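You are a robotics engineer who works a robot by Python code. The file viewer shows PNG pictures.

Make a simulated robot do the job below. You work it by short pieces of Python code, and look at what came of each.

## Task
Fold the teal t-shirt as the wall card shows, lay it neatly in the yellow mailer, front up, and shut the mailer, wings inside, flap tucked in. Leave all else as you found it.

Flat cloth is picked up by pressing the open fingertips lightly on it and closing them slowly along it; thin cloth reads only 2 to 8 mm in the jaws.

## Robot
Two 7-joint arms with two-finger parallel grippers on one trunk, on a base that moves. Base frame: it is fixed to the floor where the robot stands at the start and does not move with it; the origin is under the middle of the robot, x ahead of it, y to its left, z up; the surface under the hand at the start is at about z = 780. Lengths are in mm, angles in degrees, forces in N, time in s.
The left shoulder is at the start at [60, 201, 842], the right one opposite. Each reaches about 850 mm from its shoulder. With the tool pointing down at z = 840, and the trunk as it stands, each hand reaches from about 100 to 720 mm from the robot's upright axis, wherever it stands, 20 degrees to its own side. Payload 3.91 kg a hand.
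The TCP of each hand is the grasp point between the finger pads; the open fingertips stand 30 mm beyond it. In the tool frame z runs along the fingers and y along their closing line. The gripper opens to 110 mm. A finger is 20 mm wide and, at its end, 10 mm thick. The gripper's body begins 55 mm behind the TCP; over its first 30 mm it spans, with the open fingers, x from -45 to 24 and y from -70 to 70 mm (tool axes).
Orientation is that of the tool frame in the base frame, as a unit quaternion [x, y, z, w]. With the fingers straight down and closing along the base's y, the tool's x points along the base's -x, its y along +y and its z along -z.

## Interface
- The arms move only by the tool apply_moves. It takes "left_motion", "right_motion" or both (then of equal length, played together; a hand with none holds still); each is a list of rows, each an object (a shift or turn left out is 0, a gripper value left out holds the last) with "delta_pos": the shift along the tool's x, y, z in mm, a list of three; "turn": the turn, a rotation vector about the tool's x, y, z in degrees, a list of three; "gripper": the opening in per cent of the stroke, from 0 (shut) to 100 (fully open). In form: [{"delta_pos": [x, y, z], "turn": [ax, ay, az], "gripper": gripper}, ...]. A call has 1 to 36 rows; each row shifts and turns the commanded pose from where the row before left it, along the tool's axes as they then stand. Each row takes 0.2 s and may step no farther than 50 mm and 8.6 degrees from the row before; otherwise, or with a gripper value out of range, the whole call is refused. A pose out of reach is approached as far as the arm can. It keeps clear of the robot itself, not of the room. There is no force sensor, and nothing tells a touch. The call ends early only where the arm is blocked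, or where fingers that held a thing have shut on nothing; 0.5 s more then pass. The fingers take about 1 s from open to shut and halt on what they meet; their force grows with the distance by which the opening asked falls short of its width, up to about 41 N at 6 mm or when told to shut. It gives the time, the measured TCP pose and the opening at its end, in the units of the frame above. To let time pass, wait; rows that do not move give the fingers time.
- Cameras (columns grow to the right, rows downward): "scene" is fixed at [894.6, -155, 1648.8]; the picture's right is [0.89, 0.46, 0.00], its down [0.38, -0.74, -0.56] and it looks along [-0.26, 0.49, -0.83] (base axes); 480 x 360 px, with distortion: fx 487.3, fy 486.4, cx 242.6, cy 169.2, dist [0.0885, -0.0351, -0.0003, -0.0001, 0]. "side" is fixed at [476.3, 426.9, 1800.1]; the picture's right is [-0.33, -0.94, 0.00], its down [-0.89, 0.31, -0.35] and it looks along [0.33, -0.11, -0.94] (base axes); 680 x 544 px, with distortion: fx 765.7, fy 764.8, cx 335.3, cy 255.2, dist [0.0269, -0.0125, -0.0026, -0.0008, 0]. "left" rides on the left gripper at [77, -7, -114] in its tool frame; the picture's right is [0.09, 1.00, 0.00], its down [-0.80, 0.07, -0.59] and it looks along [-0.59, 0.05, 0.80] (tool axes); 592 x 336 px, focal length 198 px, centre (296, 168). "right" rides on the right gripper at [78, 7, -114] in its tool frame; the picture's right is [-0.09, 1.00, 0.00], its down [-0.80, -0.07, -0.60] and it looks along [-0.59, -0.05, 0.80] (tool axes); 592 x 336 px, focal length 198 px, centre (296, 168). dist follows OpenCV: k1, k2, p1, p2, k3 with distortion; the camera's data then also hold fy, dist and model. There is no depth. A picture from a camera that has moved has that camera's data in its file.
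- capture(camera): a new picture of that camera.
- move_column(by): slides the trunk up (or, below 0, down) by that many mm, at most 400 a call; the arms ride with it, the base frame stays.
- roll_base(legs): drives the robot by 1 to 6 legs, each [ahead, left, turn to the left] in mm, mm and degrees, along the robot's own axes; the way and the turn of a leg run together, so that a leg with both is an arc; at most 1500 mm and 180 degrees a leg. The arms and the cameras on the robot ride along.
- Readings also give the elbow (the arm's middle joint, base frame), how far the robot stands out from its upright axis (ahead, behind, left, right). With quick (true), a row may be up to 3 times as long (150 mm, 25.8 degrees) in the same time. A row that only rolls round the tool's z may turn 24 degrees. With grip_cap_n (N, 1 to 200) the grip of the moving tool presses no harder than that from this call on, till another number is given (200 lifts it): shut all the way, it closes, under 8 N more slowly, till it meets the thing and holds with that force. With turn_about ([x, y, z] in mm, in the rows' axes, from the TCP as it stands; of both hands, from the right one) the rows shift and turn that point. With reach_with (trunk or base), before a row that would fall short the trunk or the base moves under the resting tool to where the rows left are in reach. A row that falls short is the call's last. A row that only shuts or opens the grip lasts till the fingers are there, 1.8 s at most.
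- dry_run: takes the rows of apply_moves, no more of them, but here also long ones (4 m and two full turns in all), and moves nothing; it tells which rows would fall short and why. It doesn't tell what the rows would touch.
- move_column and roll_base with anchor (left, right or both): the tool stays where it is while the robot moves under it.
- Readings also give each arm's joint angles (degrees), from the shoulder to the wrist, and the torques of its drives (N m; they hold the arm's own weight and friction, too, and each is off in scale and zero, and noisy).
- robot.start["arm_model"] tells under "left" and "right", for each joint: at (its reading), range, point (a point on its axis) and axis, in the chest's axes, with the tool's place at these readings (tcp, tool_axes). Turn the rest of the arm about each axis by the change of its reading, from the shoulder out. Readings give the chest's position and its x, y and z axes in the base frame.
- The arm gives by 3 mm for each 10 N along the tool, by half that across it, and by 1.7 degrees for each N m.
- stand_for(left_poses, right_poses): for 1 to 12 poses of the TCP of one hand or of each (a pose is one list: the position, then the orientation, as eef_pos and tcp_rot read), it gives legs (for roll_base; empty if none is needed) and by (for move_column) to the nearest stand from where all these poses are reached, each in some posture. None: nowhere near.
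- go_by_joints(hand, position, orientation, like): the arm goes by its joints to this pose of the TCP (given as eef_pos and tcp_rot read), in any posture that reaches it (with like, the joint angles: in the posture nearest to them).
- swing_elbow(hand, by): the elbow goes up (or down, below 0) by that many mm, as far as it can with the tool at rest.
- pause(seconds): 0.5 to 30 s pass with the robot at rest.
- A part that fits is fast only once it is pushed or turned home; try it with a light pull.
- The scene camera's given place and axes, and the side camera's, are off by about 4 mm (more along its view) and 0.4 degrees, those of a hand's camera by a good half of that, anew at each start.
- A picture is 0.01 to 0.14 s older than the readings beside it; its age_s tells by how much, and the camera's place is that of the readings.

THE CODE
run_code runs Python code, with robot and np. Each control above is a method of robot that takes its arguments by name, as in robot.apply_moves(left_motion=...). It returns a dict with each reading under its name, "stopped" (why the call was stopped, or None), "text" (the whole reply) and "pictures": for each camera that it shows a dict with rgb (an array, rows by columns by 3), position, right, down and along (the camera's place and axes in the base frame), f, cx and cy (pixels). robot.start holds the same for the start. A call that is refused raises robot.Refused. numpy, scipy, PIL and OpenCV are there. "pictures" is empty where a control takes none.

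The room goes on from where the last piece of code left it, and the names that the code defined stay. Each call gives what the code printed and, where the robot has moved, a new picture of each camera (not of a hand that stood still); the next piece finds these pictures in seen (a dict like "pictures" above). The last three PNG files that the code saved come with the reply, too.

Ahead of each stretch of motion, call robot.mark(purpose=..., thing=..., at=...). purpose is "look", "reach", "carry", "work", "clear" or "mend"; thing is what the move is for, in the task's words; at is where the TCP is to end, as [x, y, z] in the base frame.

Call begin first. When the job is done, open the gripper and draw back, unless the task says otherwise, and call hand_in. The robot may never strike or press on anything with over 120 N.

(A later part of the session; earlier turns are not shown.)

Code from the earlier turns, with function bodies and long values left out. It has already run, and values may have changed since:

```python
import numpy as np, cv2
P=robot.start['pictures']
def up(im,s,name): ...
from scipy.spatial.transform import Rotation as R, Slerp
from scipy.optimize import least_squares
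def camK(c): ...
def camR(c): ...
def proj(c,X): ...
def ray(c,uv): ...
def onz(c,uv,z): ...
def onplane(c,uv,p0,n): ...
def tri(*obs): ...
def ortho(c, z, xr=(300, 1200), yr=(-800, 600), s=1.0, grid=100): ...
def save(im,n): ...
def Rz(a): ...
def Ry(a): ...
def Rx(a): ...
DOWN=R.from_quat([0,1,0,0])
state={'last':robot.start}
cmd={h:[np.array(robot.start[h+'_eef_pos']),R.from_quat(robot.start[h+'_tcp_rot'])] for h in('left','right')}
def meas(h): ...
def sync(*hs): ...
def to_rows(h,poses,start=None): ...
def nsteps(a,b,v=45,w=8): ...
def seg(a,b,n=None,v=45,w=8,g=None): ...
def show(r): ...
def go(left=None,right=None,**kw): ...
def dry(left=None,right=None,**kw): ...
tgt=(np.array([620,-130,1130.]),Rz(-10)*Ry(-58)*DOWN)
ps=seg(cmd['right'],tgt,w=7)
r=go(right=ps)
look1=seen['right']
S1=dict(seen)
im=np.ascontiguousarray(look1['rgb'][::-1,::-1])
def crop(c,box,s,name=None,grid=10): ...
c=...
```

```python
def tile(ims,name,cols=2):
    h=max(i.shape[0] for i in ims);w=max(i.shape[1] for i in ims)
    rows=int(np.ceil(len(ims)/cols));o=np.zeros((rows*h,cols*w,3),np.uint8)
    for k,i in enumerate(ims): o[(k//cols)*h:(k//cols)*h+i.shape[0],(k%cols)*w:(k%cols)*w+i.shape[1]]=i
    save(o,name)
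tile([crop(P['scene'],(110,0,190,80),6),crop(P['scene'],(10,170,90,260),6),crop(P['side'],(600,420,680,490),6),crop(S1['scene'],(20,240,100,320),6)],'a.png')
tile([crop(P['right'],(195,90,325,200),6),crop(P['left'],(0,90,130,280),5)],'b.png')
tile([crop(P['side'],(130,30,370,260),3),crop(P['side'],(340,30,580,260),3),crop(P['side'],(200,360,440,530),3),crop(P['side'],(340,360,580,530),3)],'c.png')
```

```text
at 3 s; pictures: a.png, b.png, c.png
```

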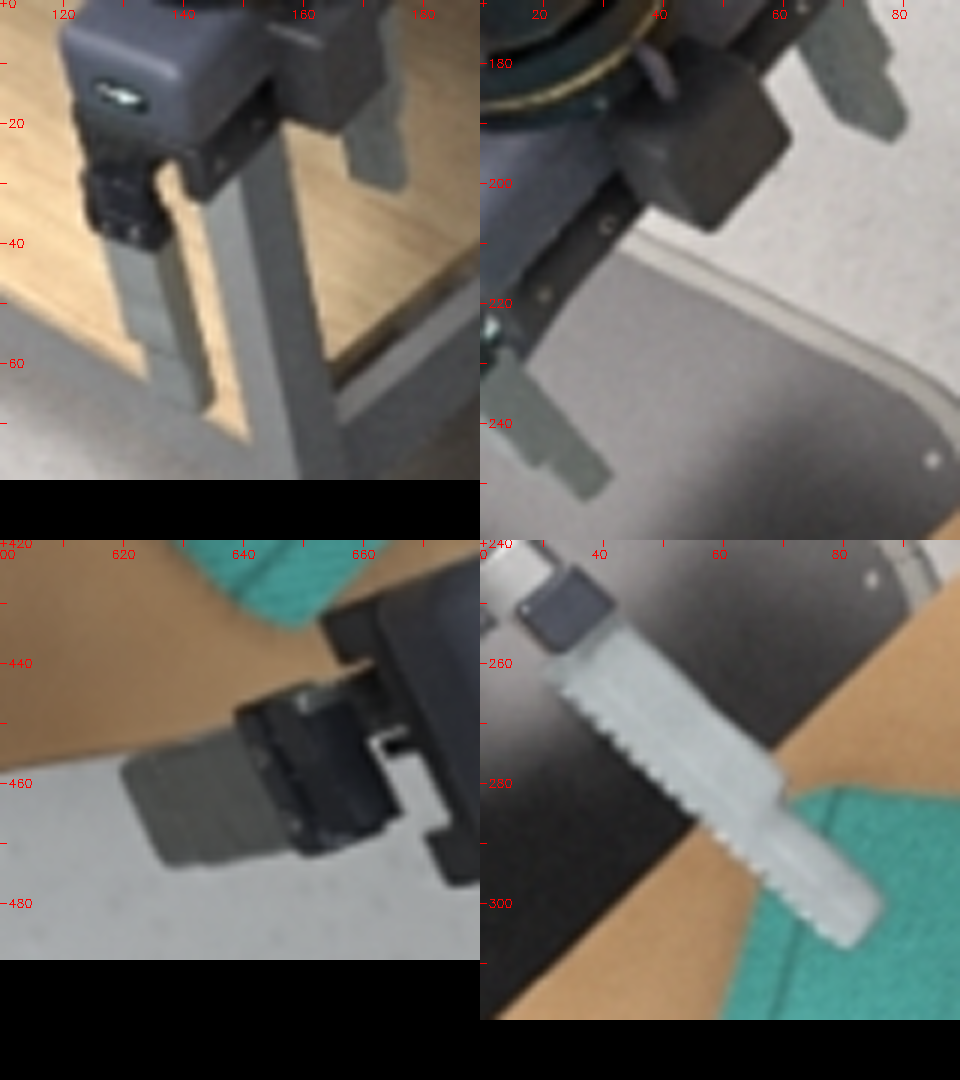

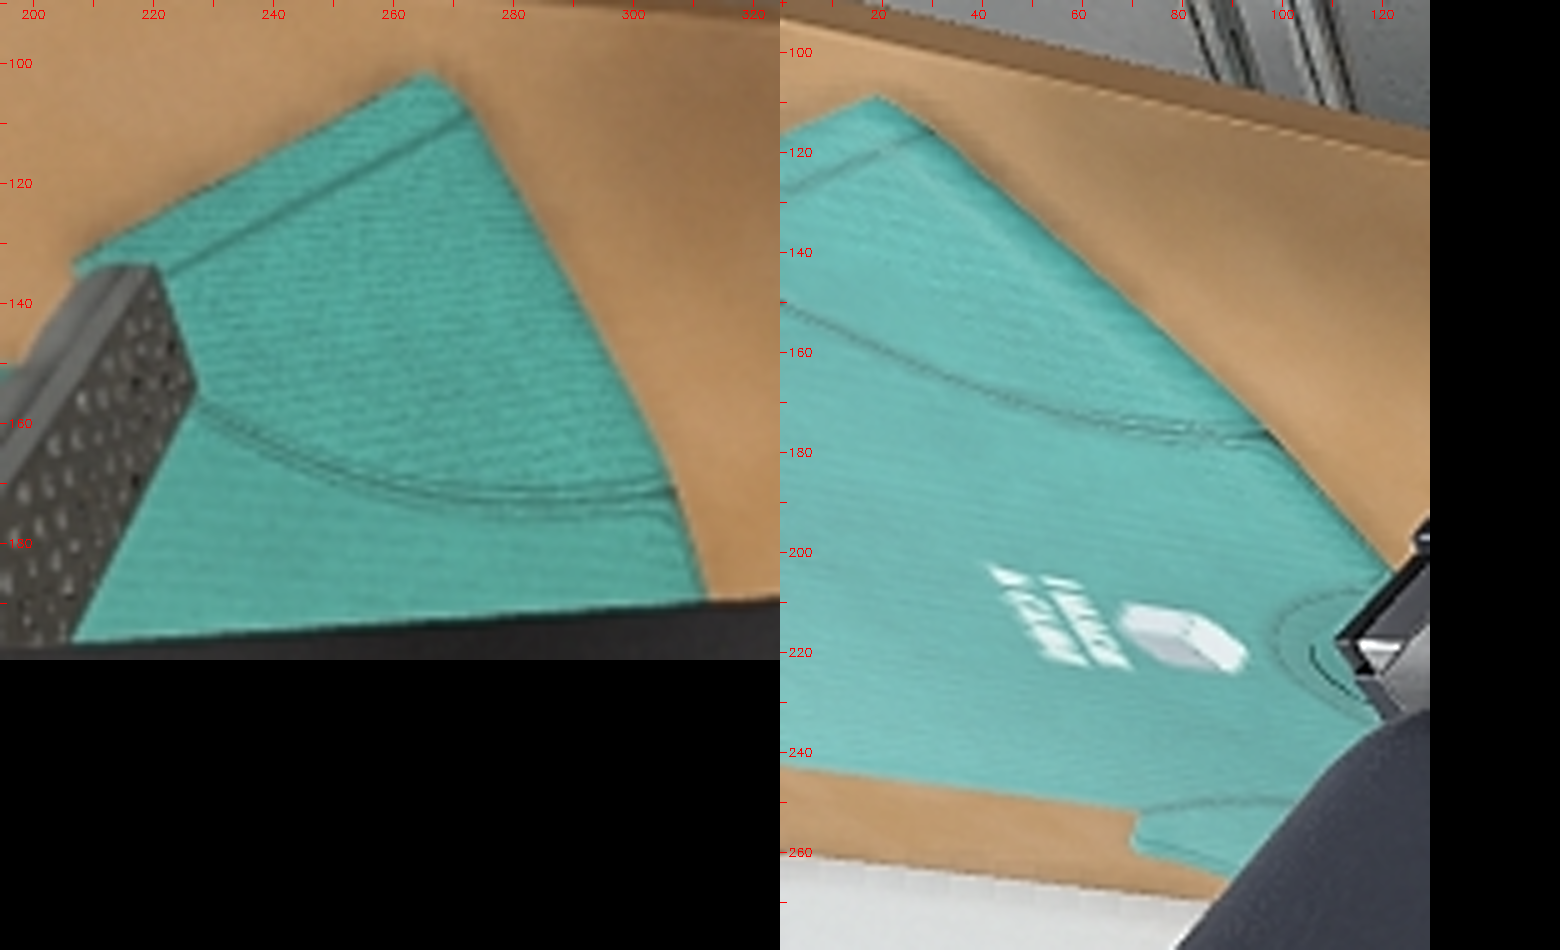

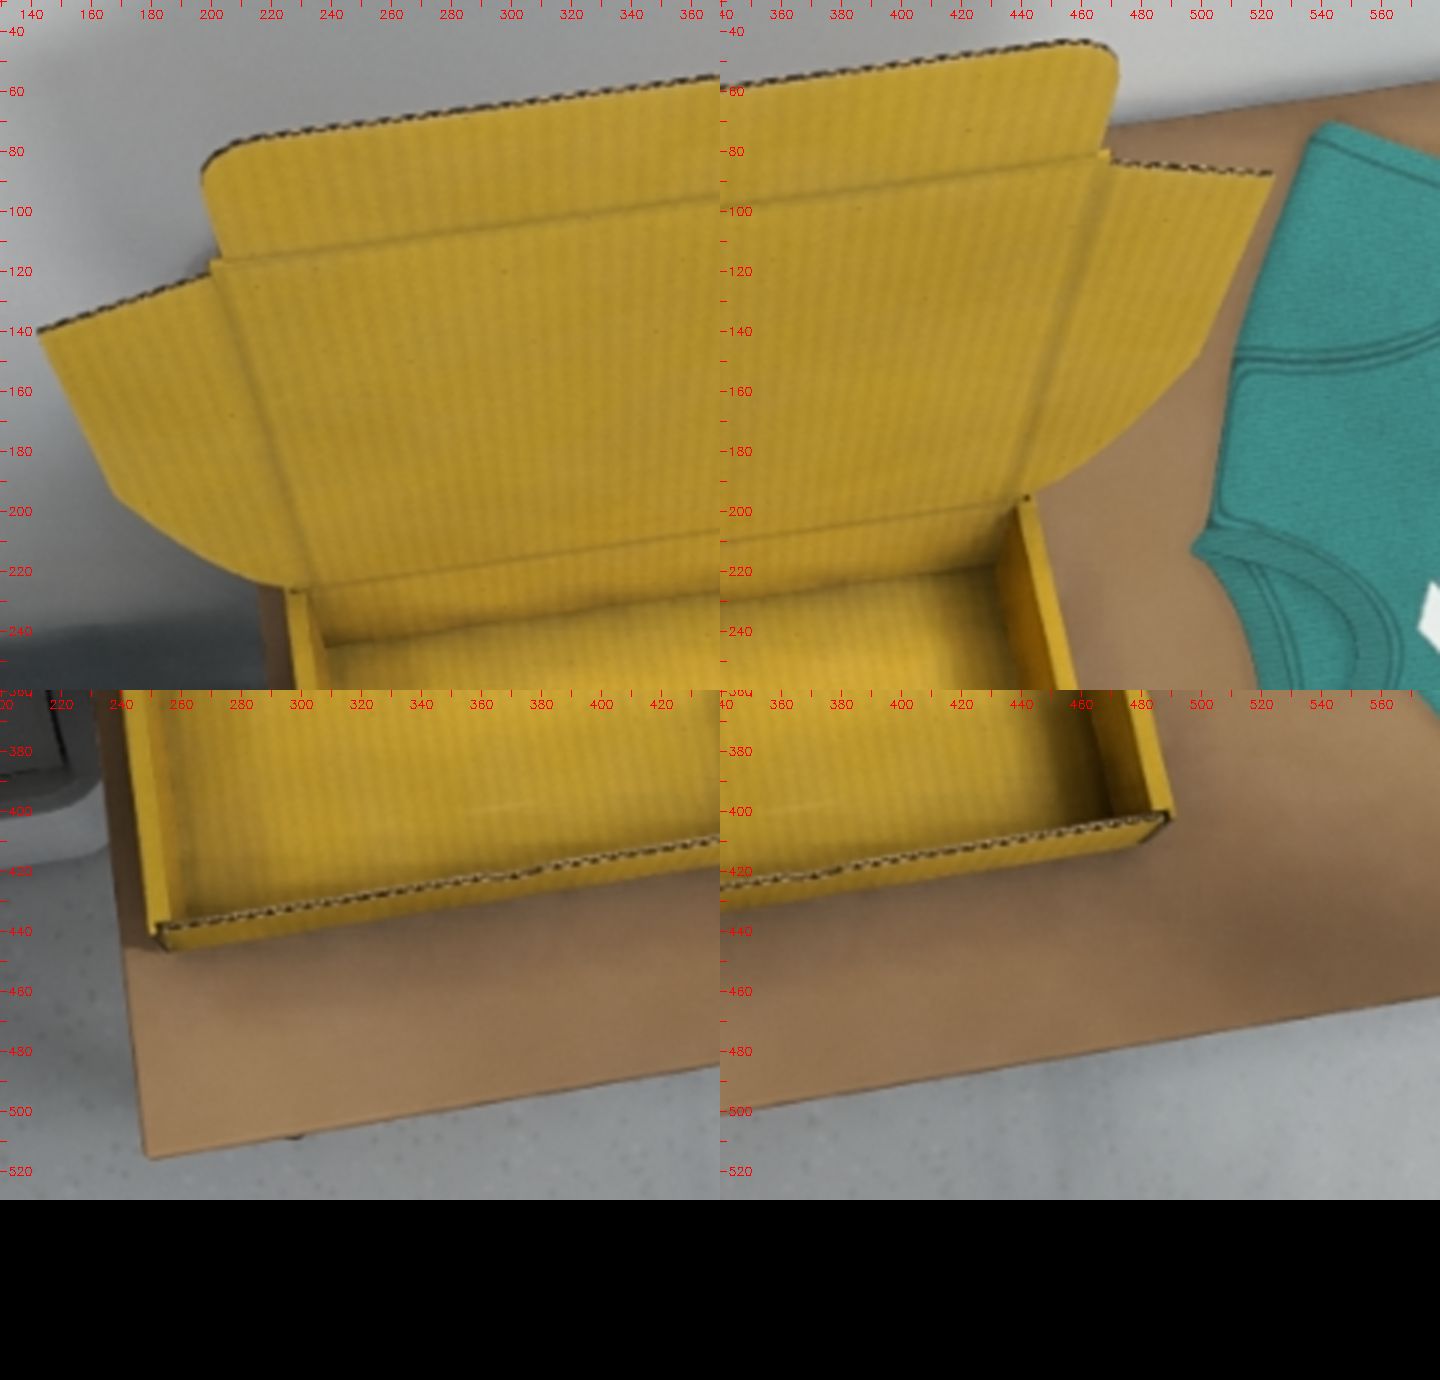

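```python
corr={k:np.zeros(6) for k in('side','scene','left','right')}
def fix(name,c,d=None):
    d=corr[name] if d is None else d
    M=camR(c); U_,_,Vt=np.linalg.svd(M);M=U_@Vt
    M2=R.from_rotvec(np.radians(d[3:])).as_matrix()@M
    o=dict(c);o['position']=c['position']+M.T@d[:3];o['right'],o['down'],o['along']=M2
    return o
V={'side':('side',P['side']),'scene':('scene',P['scene']),'left':('left',P['left']),'right':('right',P['right']),'look1':('right',look1)}
OBS={'A':{'side':(638.5,428.7),'scene':(79.7,280.7),'right':(272.7,108.3),'left':(30.5,115.5)},
'B':{'side':(564.3,349),'scene':(151.5,289.5),'right':(307,171.3),'left':(97.5,176.8)},
'C':{'side':(515.2,287),'scene':(208.7,302.3)},'D':{'side':(496.5,212.5),'scene':(260.5,342.7)},
'G':{'side':(611,118.7),'left':(71.5,252)},'H':{'side':(589.7,235.7),'left':(80.5,214.8)},
'E':{'side':(249,516),'scene':(241,107.5),'left':(324.8,166)},
'FR':{'side':(490.5,401.5),'scene':(171,203)},'FL':{'side':(249.5,440),'scene':(264,107),'right':(587.5,186.5)},
'WL':{'side':(142,140),'scene':(437.5,64.5)},'WR':{'side':(524,87),'scene':(290.5,251),'look1':(470.3,125)},
'LR':{'side':(469,80),'scene':(323,203.5),'look1':(515.8,141.4)}}
KNOWN=[('scene',(387.5,383.4,958.5),(140,66.3)),('scene',(387.5,503.4,958.5),(172.5,29)),('scene',(443.6,99.4,943.8),(75.5,189.5)),
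('side',(453.6,104.4,943.8),(620,457)),('side',(433.6,104.4,943.8),(627,473))]
FLAT=['A','B','C','D','G','H','E']
def BA():
    names=list(OBS);cn=list(corr)
    X0=np.array([tri(*[(V[v][1],uv) for v,uv in OBS[n].items()])[0] for n in names])
    def f(x):
        d=dict(zip(cn,x[:24].reshape(4,6)));X=x[25:].reshape(-1,3);res=[]
        C={v:fix(V[v][0],V[v][1],d[V[v][0]]) for v in V}
        for n,p in zip(names,X):
            for v,uv in OBS[n].items(): res+=list((proj(C[v],p)-uv)/.7)
            if n in FLAT: res.append((p[2]-x[24]-(0 if n=='E' else 2))/1.)
        for v,p,uv in KNOWN: res+=list((proj(C[v],np.array(p))-uv)/1.)
        for k in cn:
            s=1 if k in('side','scene') else .55
            res+=list(d[k]/(s*np.array([3,3,5,.3,.3,.3])))
        return np.array(res)
    s=least_squares(f,np.r_[np.zeros(24),780,X0.ravel()],loss='soft_l1')
    for k,d in zip(cn,s.x[:24].reshape(4,6)): corr[k]=d;print(k,np.round(d,2).tolist())
    cov=np.linalg.inv(s.jac.T@s.jac);print('table z',s.x[24],np.sqrt(cov[24,24]),'rms',np.sqrt(np.mean(s.fun**2)),np.abs(s.fun).max())
    return dict(zip(names,s.x[25:].reshape(-1,3)))
PT=BA()
for k,v in PT.items(): print(k,v)
sd=fix('side',P['side'])
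a=onz(sd,(249,516),778);b=onz(sd,(580,461.5),778);print(a,b,np.degrees(np.arctan2(*(a-b)[[0,1]])))
```

```text
side [0.3, -0.49, -1.27, -0.13, -0.22, 0.05]
scene [-0.88, -0.47, -3.01, -0.1, 0.06, 0.05]
left [0.81, -0.4, -1.92, -0.05, -0.05, -0.08]
right [1.99, 0.53, 2.99, 0.02, -0.01, -0.09]
table z 779.142636286224 2.1502746938629067 rms 0.5801070860232485 3.2400266393159023
A [472.8   3.5 781.2]
B [601.1  49.5 781.5]
C [704.5  76.4 781.2]
D [818.   56.2 781.1]
G [ 903.5 -168.9  781.3]
H [739.9 -56.2 781. ]
E [536.5 516.7 778.8]
FR [562.3 189.8 851.6]
FL [614.4 484.5 853.8]
WL [ 903.7  484.9 1102.6]
WR [ 832.1   89.5 1105.4]
LR [ 844.   152.5 1133.8]
[536.3 516.9 778. ] [459.6  92.7 778. ] 10.238953025058251
at 3 s; pictures: none, as the robot has not moved
```

```python
TH=-10.2;RT=Rz(TH);ZT=779.
def W(u,v=None,z=None):
    p=np.array(u,float) if v is None else np.array([u,v,z],float)
    return RT.apply(p)
def T(p): return RT.inv().apply(np.array(p,float))
def orthoT(c,z,ur=(380,1080),vr=(-400,650),s=1.3,grid=50):
    xs=np.arange(ur[1],ur[0],-1/s);ys=np.arange(vr[1],vr[0],-1/s)
    X,Y=np.meshgrid(xs,ys,indexing='ij')
    pts=np.stack([X,Y,np.full_like(X,z)],-1)@RT.as_matrix().T
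    uv=np.nan_to_num(proj(c,pts).astype(np.float32),nan=-99)
    im=cv2.remap(c['rgb'],uv[...,0],uv[...,1],cv2.INTER_CUBIC).copy()
    if grid:
        ov=im.copy()
        for x in range(int(np.ceil(ur[0]/grid)*grid),int(ur[1]),grid):
            r=int(round((ur[1]-x)*s));cv2.line(ov,(0,r),(im.shape[1],r),(255,255,255),1)
            for q in(im,ov): cv2.putText(q,str(x),(2,r-2),0,.45,(255,0,0),1)
        for y in range(int(np.ceil(vr[0]/grid)*grid),int(vr[1]),grid):
            r=int(round((vr[1]-y)*s));cv2.line(ov,(r,0),(r,im.shape[0]),(255,255,255),1)
            for q in(im,ov): cv2.putText(q,str(y),(r+2,12),0,.45,(255,0,0),1)
        im=cv2.addWeighted(im,.78,ov,.22,0)
    return im
save(orthoT(fix('side',S1['side']),781),'o1.png');save(orthoT(fix('right',P['right']),781),'o2.png')
for k,v in PT.items(): print(k,T(v))
l1=fix('right',look1)
print('wall/table rear right',T(onz(l1,(591-1037/2.5+.4,335-765/2.5+.4),779)))
```

```text
A [464.7  87.1 781.2]
B [582.8 155.2 781.5]
C [679.8 199.9 781.2]
D [795.1 200.2 781.1]
G [919.1  -6.3 781.3]
H [738.2  75.8 781. ]
E [436.5 603.5 778.8]
FR [519.8 286.4 851.6]
FL [518.9 585.6 853.8]
WL [ 803.6  637.3 1102.6]
WR [ 803.1  235.4 1105.4]
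LR [ 803.6  299.5 1133.8]
wall/table rear right [1031.9 -323.3  779. ]
at 3 s; pictures: o1.png, o2.png
```

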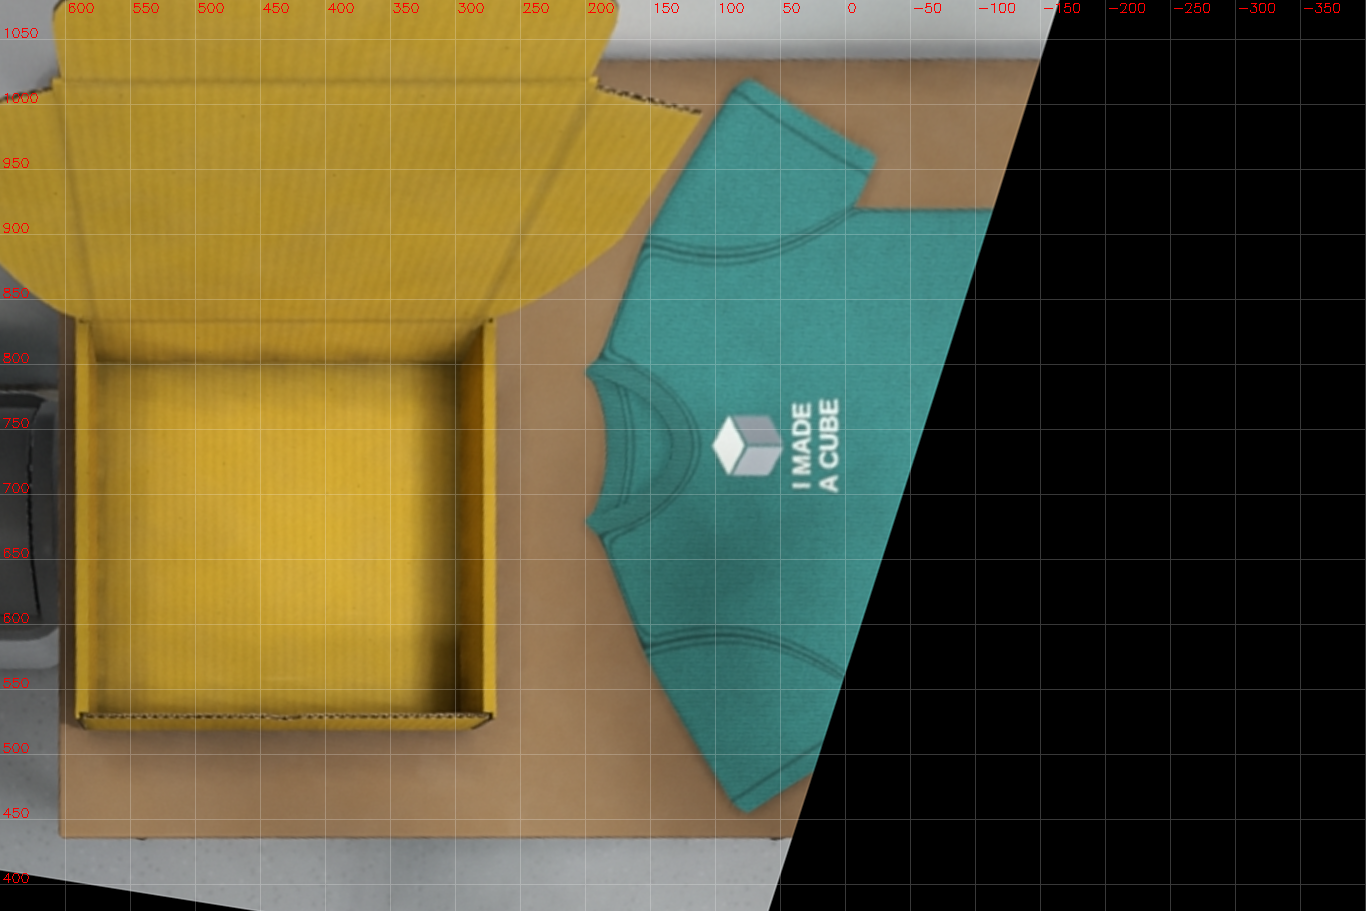

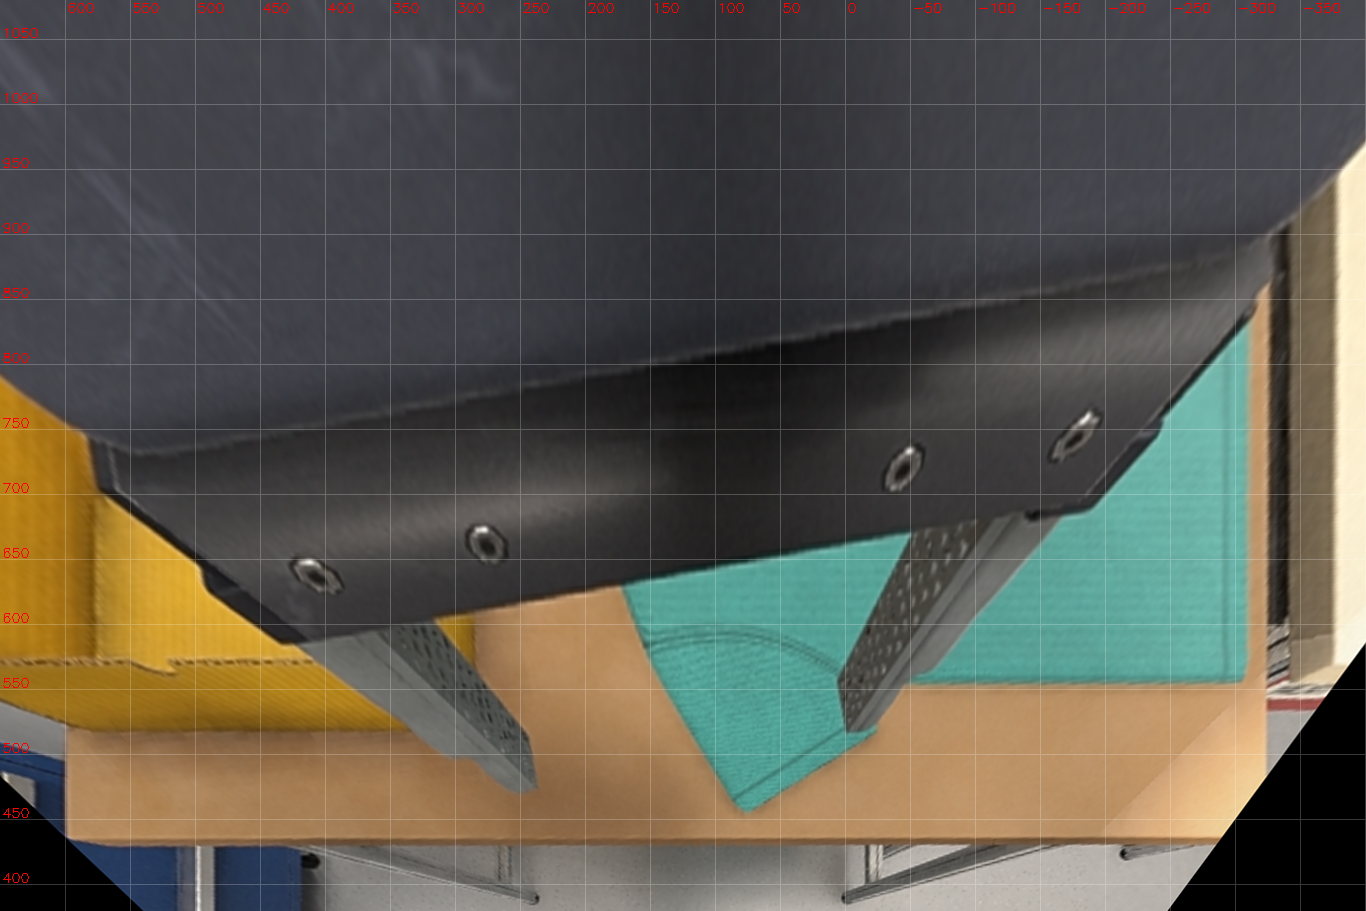

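```python
AM=robot.start['arm_model']
def rod(a,t):
    K=np.array([[0,-a[2],a[1]],[a[2],0,-a[0]],[-a[1],a[0],0]]);return np.eye(3)+np.sin(t)*K+(1-np.cos(t))*K@K
ARM={h:dict(at=np.array(m['at']),P=np.array(m['point']),A=np.array([np.array(a)/np.linalg.norm(a) for a in m['axis']]),tcp=np.array(m['tcp']),R=R.from_matrix(np.array(m['tool_axes']).T).as_matrix(),rng=np.array(m['range'])) for h,m in AM.items()}
def fk(h,q):
    m=ARM[h];Rm=np.eye(3);t=np.zeros(3);pts=[];ax=[]
    for i in range(7):
        pts.append(Rm@m['P'][i]+t);ax.append(Rm@m['A'][i])
        Ri=rod(m['A'][i],np.radians(q[i]-m['at'][i]));t=t+Rm@(m['P'][i]-Ri@m['P'][i]);Rm=Rm@Ri
    return Rm@m['tcp']+t,Rm@m['R'],np.array(pts),np.array(ax)
def ik(h,p,Rt,q0,iters=60):
    m=ARM[h];q=np.array(q0,float);lo,hi=m['rng'][:,0]+2,m['rng'][:,1]-2
    for it in range(iters):
        x,Rm,pts,ax=fk(h,q)
        e=np.r_[p-x,300*R.from_matrix(Rt@Rm.T).as_rotvec()]
        if np.linalg.norm(e)<.3: break
        J=np.vstack([np.cross(ax,x-pts).T,300*ax.T])
        w=np.ones(7)
        for k in range(2):
            Jw=J*w;dq=np.degrees(w*(Jw.T@np.linalg.solve(Jw@Jw.T+100*np.eye(6),e)))
            w=np.where(((q+dq>hi)|(q+dq<lo)),0.02,1)*w
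        q=np.clip(q+dq*min(1,12/np.abs(dq).max()),lo,hi)
    return q,np.linalg.norm(e)
def stand(u,v,yaw,zc): return (W(u,v,zc),Rz(TH+yaw))   # chest pose
def track(h,poses,st,q0):
    q=q0;out=[]
    for ps in poses:
        q,e=ik(h,st[1].inv().apply(ps[0]-st[0]),(st[1].inv()*ps[1]).as_matrix(),q);out.append((q,e))
    return out
def ori(yaw=0,fwd=0,lef=0):
    # fingers down; yaw about z; then fingers swung toward +u by fwd and toward +v by lef
    return RT*Rx(lef)*Ry(-fwd)*Rz(yaw)*DOWN
def pose(u,v,z,yaw=0,fwd=0,lef=0,g=None): return (W(u,v,z),ori(yaw,fwd,lef),g)
def chain(keys,**kw):
    o=[]
    for a,b in zip(keys[:-1],keys[1:]): o+=seg(a,b,g=b[2] if len(b)>2 else None,**kw)
    return o
for zc in (900,960,1020,1080,1140):
  for h,v in(('left',145),('right',-285)):
    keys=[pose(637,v,900,90),pose(637,v,809,90),pose(410,v,1180,90,15),pose(410,v,1060,90,10),pose(800,v,815,90,0)]
    q=state['last'][h+'_joint angles'];s=''
    for a,b in zip([keys[0]]+keys[:-1],keys):
        o=track(h,seg(a,b,v=60),stand(175,-70,0,zc),q);q=o[-1][0];s+=' | %s e%.0f'%(np.round(q).astype(int),max(x[1] for x in o))
    print(zc,h,s)
```

```text
900 left  | [-10  21  -2  92 -20  71 105] e0 | [ -7  28  -4 100 -22  56 106] e0 | [-11 -18  24  81 -19 112 113] e0 | [-11 -24  16 107 -16  96 112] e0 | [ -1  53   5  54 -24  76 100] e0
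900 right  | [-11  21  -3  92 -20  71 -75] e0 | [ -7  28  -5 100 -22  56 -74] e0 | [-13 -18  23  81 -20 112 -66] e0 | [-12 -24  15 107 -16  96 -67] e0 | [ -1  53   4  54 -24  76 -80] e0
960 left  | [ -9  25  -5  98 -21  61 105] e0 | [ -6  34  -7 103 -23  46 107] e0 | [-24 -22  13  96 -21 104 118] e0 | [-23 -25   6 119 -20  87 117] e0 | [ -4  57  -8  58 -15  67  96] e0
960 right  | [ -7  25  -2  98 -22  61 -74] e0 | [ -4  34  -4 103 -25  47 -72] e0 | [-21 -22  14  96 -20 103 -63] e0 | [-21 -25   8 118 -19  87 -63] e0 | [ -3  56  -5  58 -17  67 -83] e0
1020 left  | [ -8  31  -8 101 -21  51 105] e0 | [ -5  42  -9 103 -23  37 107] e0 | [-27 -26   8 109 -21  95 119] e0 | [-26 -26   0 129 -23  77 119] e0 | [ -3  62 -10  59 -13  60  95] e0
1020 right  | [ -4  30  -1 101 -25  52 -72] e0 | [ -1  42  -4 103 -29  38 -69] e0 | [-19 -26  13 109 -19  93 -64] e0 | [-18 -26   6 129 -20  76 -64] e0 | [  0  62  -3  59 -20  61 -81] e0
1080 left  | [ -9  38 -13 103 -19  41 103] e0 | [ -5  51 -14 102 -20  28 104] e0 | [-37 -28  -1 121 -25  87 125] e0 | [-34 -23 -11 139 -29  66 125] e0 | [ -4  69 -15  58  -7  54  92] e0
1080 right  | [ -1  37  -1 103 -29  43 -69] e0 | [  1  50  -5 102 -33  31 -65] e0 | [-18 -29  10 121 -20  83 -64] e0 | [-16 -23   3 139 -24  63 -62] e0 | [  3  68  -1  58 -23  56 -80] e0
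1140 left  | [ -9  47 -17 103 -15  31 100] e0 | [ -5  61 -17  99 -15  21 100] e0 | [-52 -30 -14 132 -32  81 133] e0 | [-49 -19 -31 147 -41  53 133] e0 | [ -3  76 -19  54  -2  50  89] e0
1140 right  | [  1  46  -3 103 -33  35 -65] e0 | [  3  59  -7  99 -37  24 -62] e0 | [-22 -29   5 131 -23  73 -61] e0 | [-17 -15  -4 147 -32  47 -57] e0 | [  6  75   1  54 -27  52 -79] e0
at 3 s; pictures: none, as the robot has not moved
```

```python
def leg_to(u,v,yaw):
    x,y,hd=state['last']['robot x, y, heading']
    d=Rz(-hd).apply(W(u,v,0)-[x,y,0])[:2];th=np.radians(TH+yaw-hd)
    if abs(th)>1e-4:
        Vm=np.array([[np.sin(th),-(1-np.cos(th))],[1-np.cos(th),np.sin(th)]])/th;d=np.linalg.solve(Vm,d)
    return [float(d[0]),float(d[1]),float(np.degrees(th))]
def after(r):
    state['last']=r;sync();show(r)
    x,y,hd=r['robot x, y, heading'];print('  base in table axes',T([x,y,0])[:2],hd-TH,'L',T(r['left_eef_pos']),'R',T(r['right_eef_pos']))
robot.mark(purpose='reach',thing='teal t-shirt',at=list(W(637,145,809)))
after(robot.move_column(by=160))
lg=leg_to(175,-70,0);print(lg)
after(robot.roll_base(legs=[lg]))
```

```text
t 5.5 stopped: None | base [-4.4, 1.4, -0.0] chest [1.7, 0.8, 1000.9] out [660.0, 290.0, 510.0, 300.0]
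  left [ 387.7  443.  1148. ] err [0. 0. 0.] rot err 0.0 w 110.0 J [13.3, 6.9, -5.5, 68.5, -18.4, 97.6, -22.3] T [-2.88, -11.48, 2.85, -7.82, 0.07, 0.0, -0.16] elb [100.0, 325.0, 1313.0]
  right [ 619.2 -130.8 1289.8] err [0. 0. 0.] rot err 0.0 w 110.0 J [-41.1, 24.9, -17.2, 59.9, -45.0, 56.2, 39.3] T [-4.38, -8.88, 1.58, -7.52, -0.1, -0.63, -0.05] elb [167.0, -219.0, 1321.0]
  base in table axes [-4.6  0.6] 10.2 L [ 303.1  504.7 1148. ] R [ 632.6  -19.1 1289.8]
[172.81973929948632, -86.39674225258116, -10.2]
t 7.5 stopped: None | base [159.3, -100.8, -10.3] chest [165.9, -100.3, 1001.1] out [660.0, 290.0, 510.0, 300.0]
  left [ 625.1  265.7 1148.1] err [0. 0. 0.] rot err 0.0 w 110.0 J [13.3, 7.0, -5.5, 68.4, -18.4, 97.6, -22.3] T [-3.27, -12.74, 3.13, -7.59, -0.03, -0.05, -0.1] elb [320.0, 202.0, 1313.0]
  right [ 750.  -340.2 1289.8] err [0. 0. 0.] rot err 0.0 w 110.0 J [-41.1, 25.0, -17.1, 59.8, -45.0, 56.2, 39.3] T [-5.09, -9.9, 1.65, -7.31, -0.29, -0.73, 0.02] elb [290.0, -345.0, 1321.0]
  base in table axes [174.6 -71. ] -0.10000000000000142 L [ 568.2  372.2 1148.1] R [ 798.4 -202.  1289.8]
at 7 s; pictures: scene, right, left, side
```

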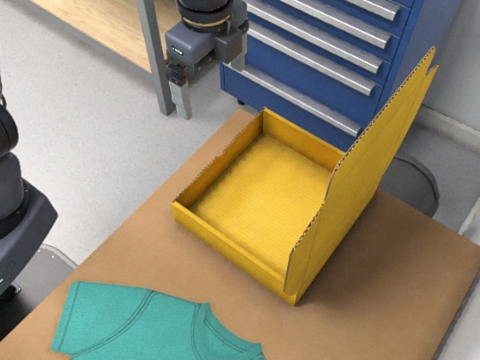

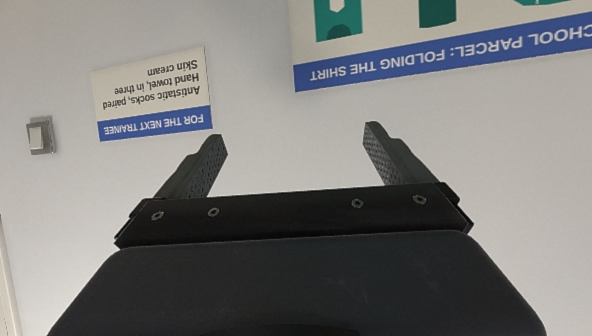

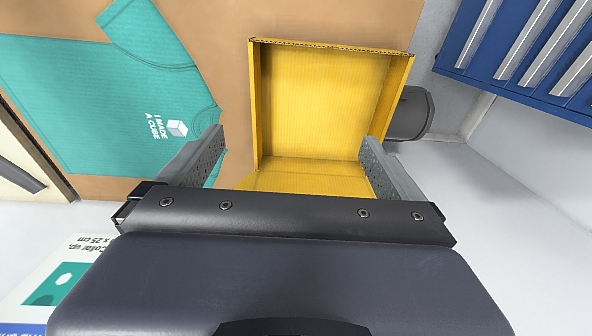

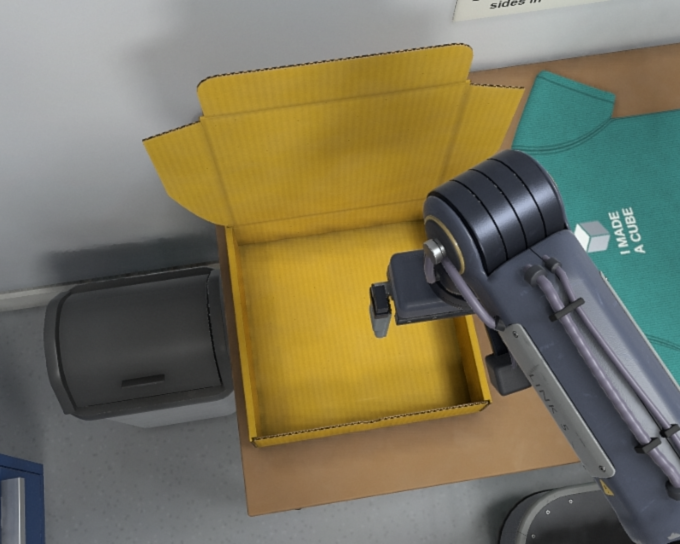

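```python
S2=dict(seen)
def ease(n):
    t=np.arange(1,n+1)/n;return .45*t+.55*(3*t*t-2*t**3)
def bez(ctrl,t):
    c=[np.array(x,float) for x in ctrl]
    while len(c)>1: c=[a*(1-t)+b*t for a,b in zip(c[:-1],c[1:])]
    return c[0]
def curve(a,b,via=(),n=None,g=None,rot=(0,1),v=46,w=8.2):
    # Bezier from pose a to pose b; via in table axes; evenly by arc length, eased
    ctrl=[a[0]]+[W(x) for x in via]+[b[0]]
    tt=np.linspace(0,1,200);pp=np.array([bez(ctrl,t) for t in tt]);L=np.r_[0,np.cumsum(np.linalg.norm(np.diff(pp,axis=0),axis=1))]
    rv=(a[1].inv()*b[1]).as_rotvec()
    def mk(n):
        o=[]
        for s in ease(n):
            p=np.array([np.interp(s*L[-1],L,pp[:,k]) for k in range(3)]) if L[-1]>1e-6 else np.array(b[0])
            f=np.clip((s-rot[0])/(rot[1]-rot[0]),0,1)
            o.append((p,a[1]*R.from_rotvec(rv*f),g))
        return o
    if n: return mk(n)
    for n in range(1,80):
        o=mk(n);q=[a]+o
        if all(nsteps(x,y,v,w)==1 for x,y in zip(q[:-1],q[1:])): return o
def both(aL,bL,aR,bR,viaL=(),viaR=(),n=None,gL=None,gR=None,**kw):
    n=n or max(len(curve(aL,bL,viaL,**kw)),len(curve(aR,bR,viaR,**kw)))
    return curve(aL,bL,viaL,n,gL,**kw),curve(aR,bR,viaR,n,gR,**kw)
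def showT():
    for h in('left','right'):
        p,q=meas(h);print('  ',h,'table axes',T(p),'tip',T(p+q.apply([0,0,30])))
gl=pose(637.5,143,826,90);gr=pose(637.5,-283,826,90)
Lp,Rp=both(cmd['left'],gl,cmd['right'],gr,[(630,150,1020)],[(640,-283,1000)],gL=55,gR=55,rot=(0,.92))
print(len(Lp));d=dry(Lp,Rp)
if d['every row is in reach']:
    robot.mark(purpose='reach',thing='teal t-shirt',at=list(gl[0]))
    go(Lp,Rp);showT()
```

```text
19
every row is in reach
at 7 s; pictures: scene, side
```

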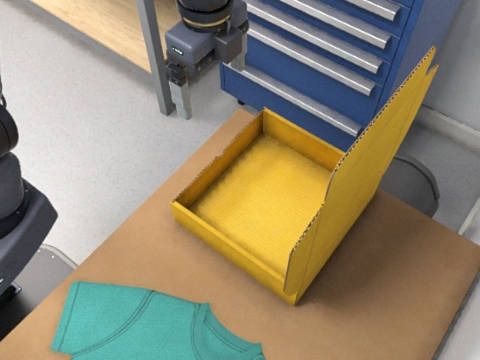

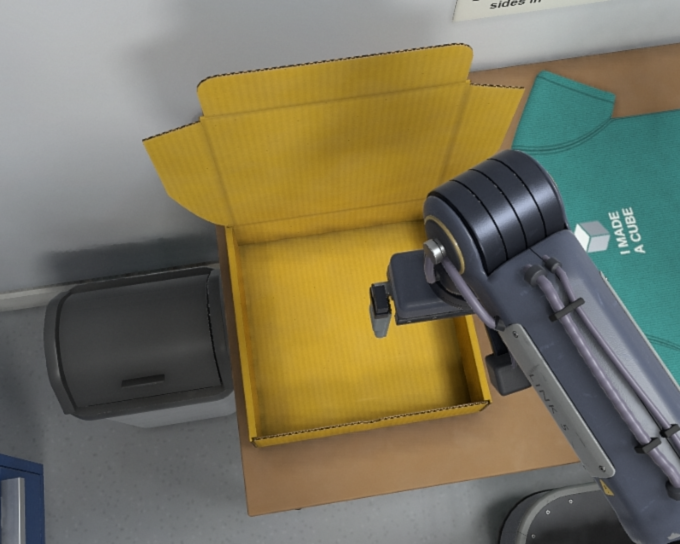

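```python
print(repr(d['every row is in reach']))
def ok(d): return 'every row is in reach' in d['text']
robot.mark(purpose='reach',thing='teal t-shirt',at=list(gl[0]))
go(Lp,Rp);showT()
```

```text
''
t 12.3 stopped: None | base [159.2, -100.7, -10.3] chest [165.9, -100.9, 1001.1] out [520.0, 290.0, 330.0, 340.0]
  left [652.2  27.9 826.7] err [-0.5  0.1  0.7] rot err 0.1 w 60.5 J [-8.2, 36.2, -10.8, 104.8, -21.2, 41.3, 105.9] T [-5.55, -16.68, 2.22, -4.99, -0.04, -0.21, -0.12] elb [465.0, 117.0, 1267.0]
  right [ 578.  -391.7  826.1] err [ 0.7 -0.3  0.1] rot err 0.3 w 60.5 J [-4.3, 36.1, -5.7, 104.4, -25.1, 42.2, -71.5] T [-5.39, -11.67, 2.24, -4.63, 0.29, 0.07, 0.01] elb [368.0, -423.0, 1263.0]
   left table axes [637.  143.  826.7] tip [636.9 143.  796.7]
   right table axes [ 638.2 -283.2  826.1] tip [ 638.2 -283.1  796.1]
at 12 s; pictures: scene, right, left, side
```

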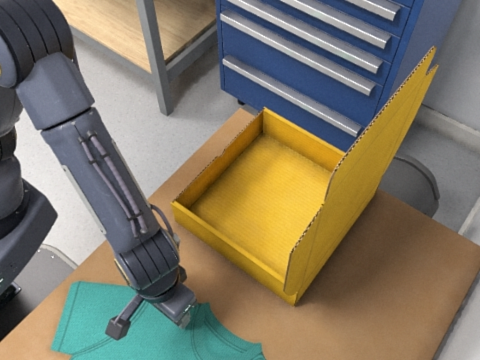

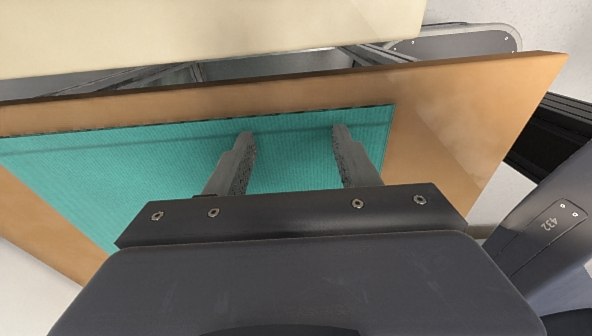

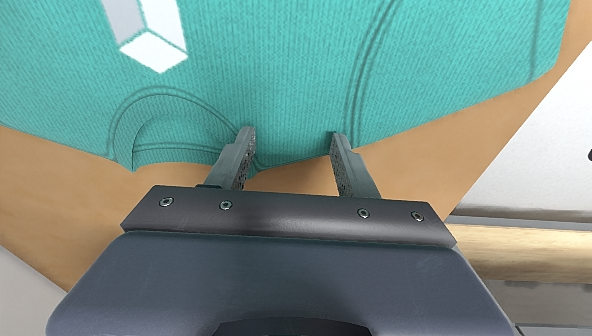

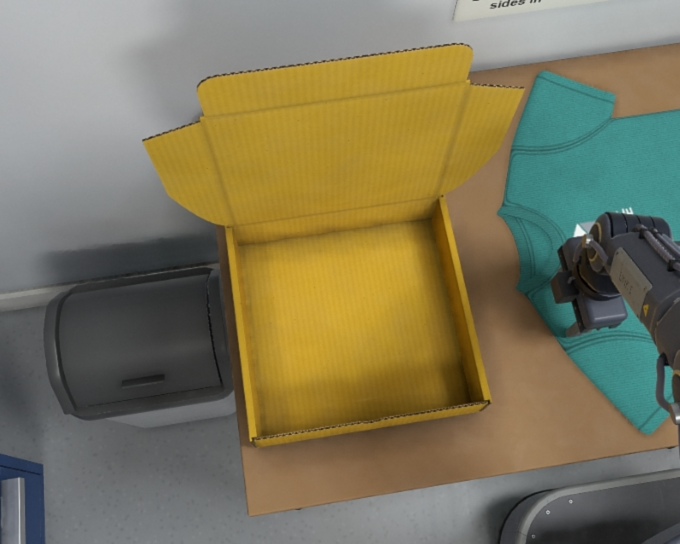

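```python
S3=dict(seen)
tile([crop(seen['right'],(250,85,420,150),8),crop(seen['right'],(0,100,170,165),8)],'a.png',1)
crop(seen['left'],(90,70,290,200),7,'b.png')
tile([orthoT(fix('right',seen['right']),782,(500,960),(-400,-200),2),orthoT(fix('left',seen['left']),782,(440,900),(20,260),2)],'c.png')
```

```text
at 12 s; pictures: a.png, b.png, c.png
```

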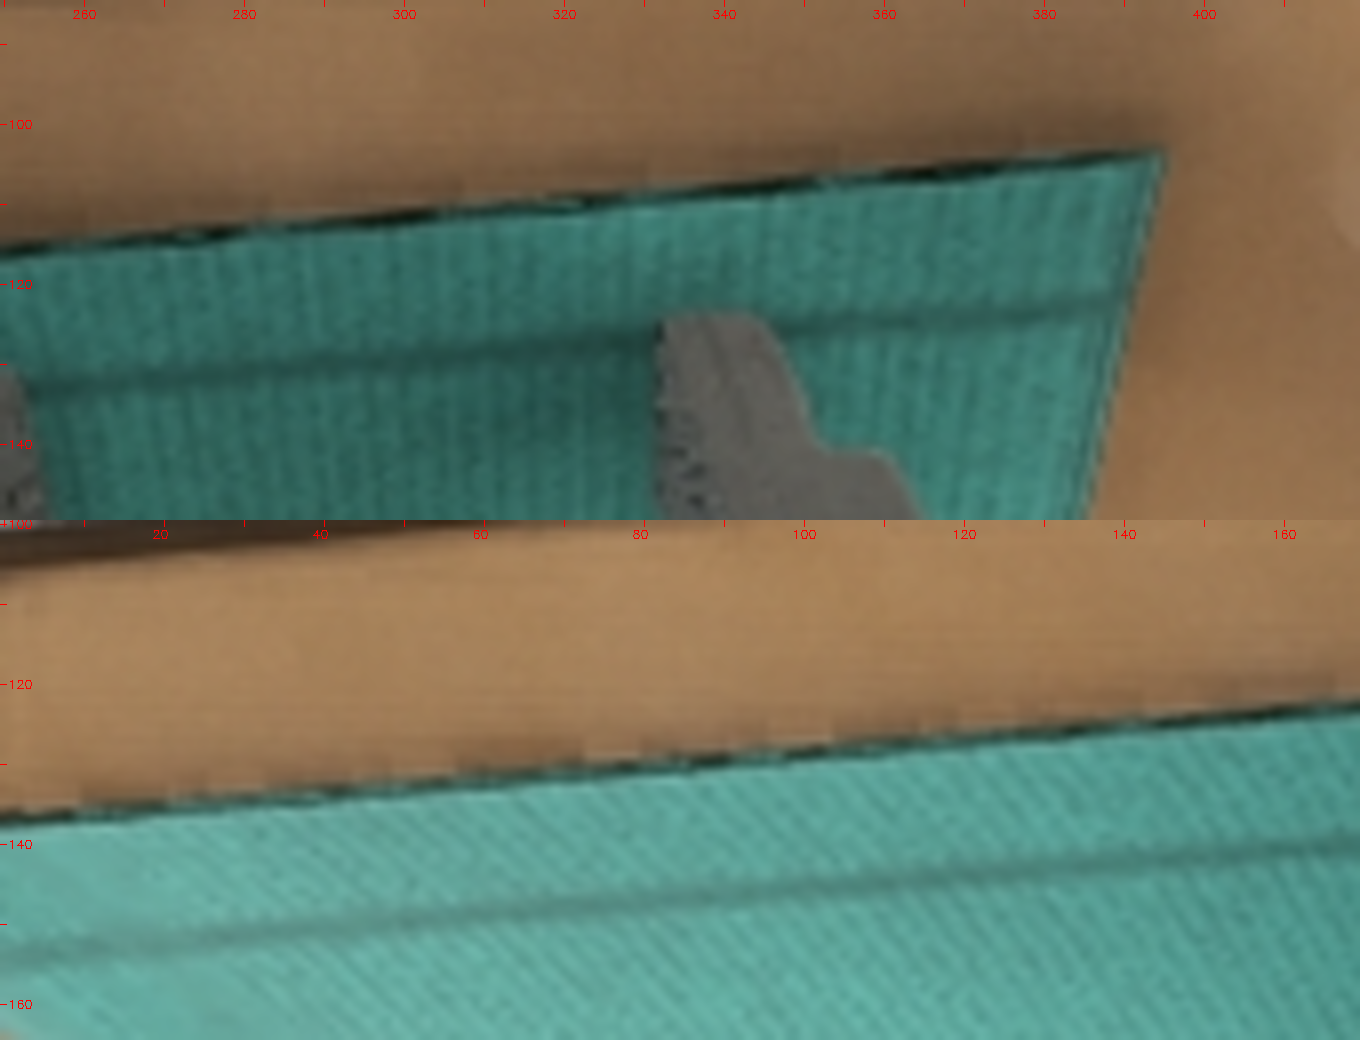

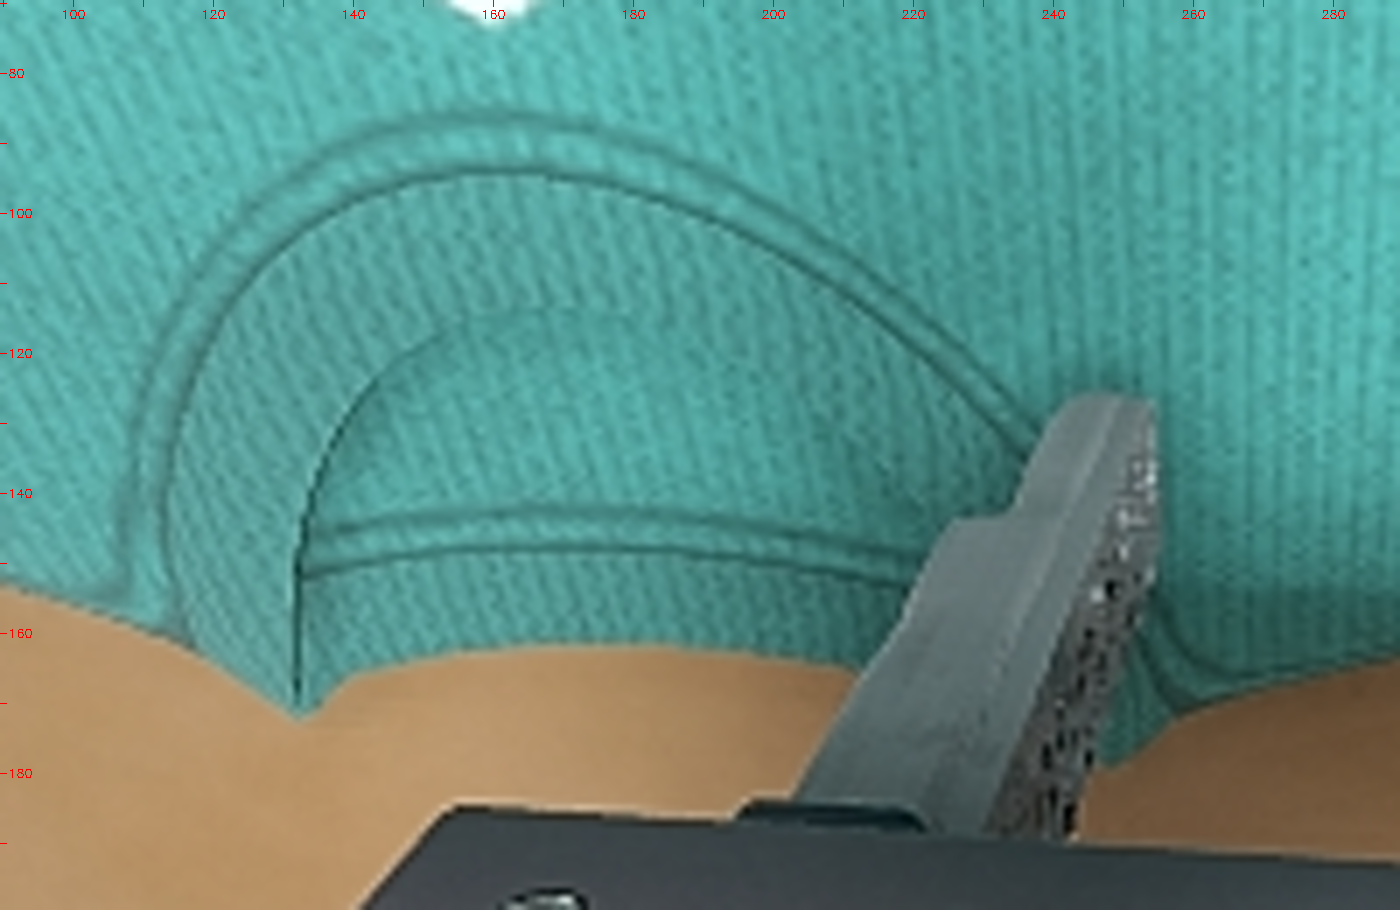

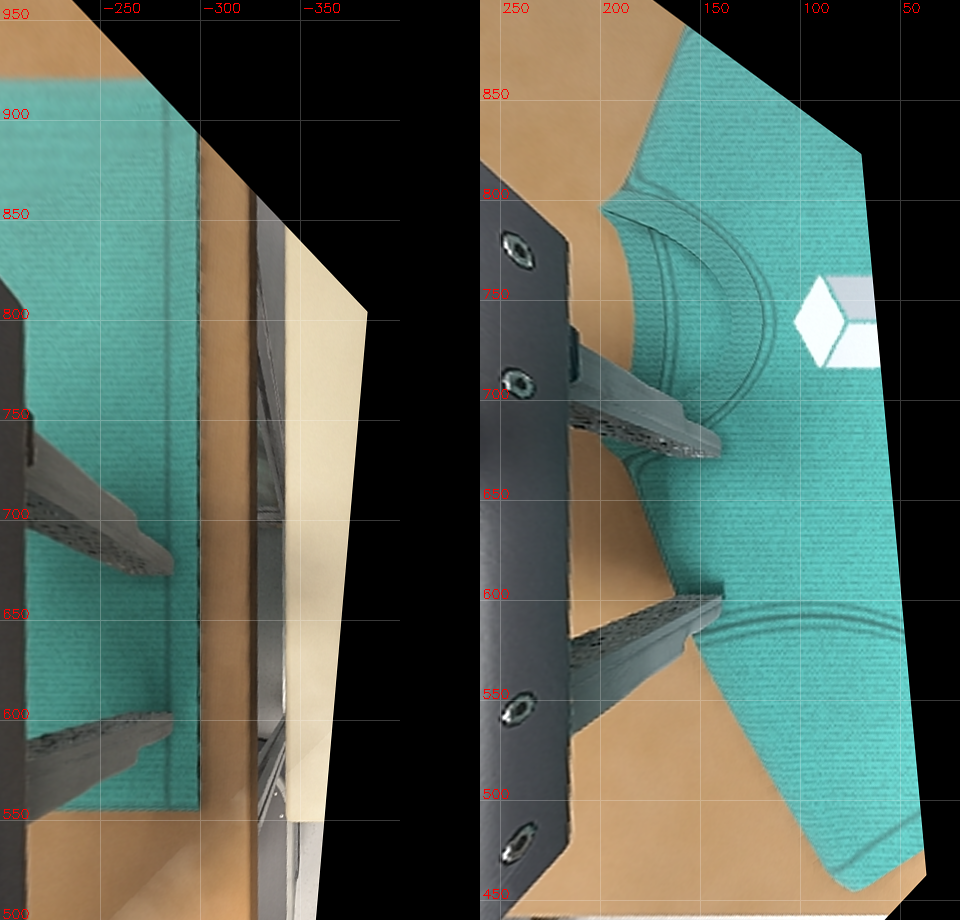

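```python
gl=pose(637.5,145,809,90);gr=pose(637.5,-283,809,90)
go(curve(cmd['left'],gl,n=4),curve(cmd['right'],gr,n=4));showT()
```

```text
t 13.4 stopped: None | base [159.2, -100.7, -10.3] chest [165.3, -100.8, 1001.5] out [520.0, 290.0, 330.0, 340.0]
  left [652.6  29.3 812.1] err [-0.5 -0.5  3.1] rot err 0.2 w 60.5 J [-7.4, 38.2, -11.2, 104.9, -21.4, 38.9, 105.7] T [-3.55, -13.95, 1.34, -4.26, -0.09, -0.12, -0.14] elb [474.0, 114.0, 1261.0]
  right [ 578.3 -391.5  812.5] err [ 1.  -0.1  3.5] rot err 0.2 w 60.5 J [-4.0, 38.1, -6.1, 104.5, -25.7, 40.0, -71.0] T [-4.62, -9.02, 1.62, -2.59, 0.35, 0.1, -0.04] elb [376.9, -423.0, 1257.0]
   left table axes [637.1 144.4 812.1] tip [637.1 144.5 782.1]
   right table axes [ 638.5 -282.9  812.5] tip [ 638.5 -282.9  782.5]
at 13 s; pictures: scene, right, left, side
```

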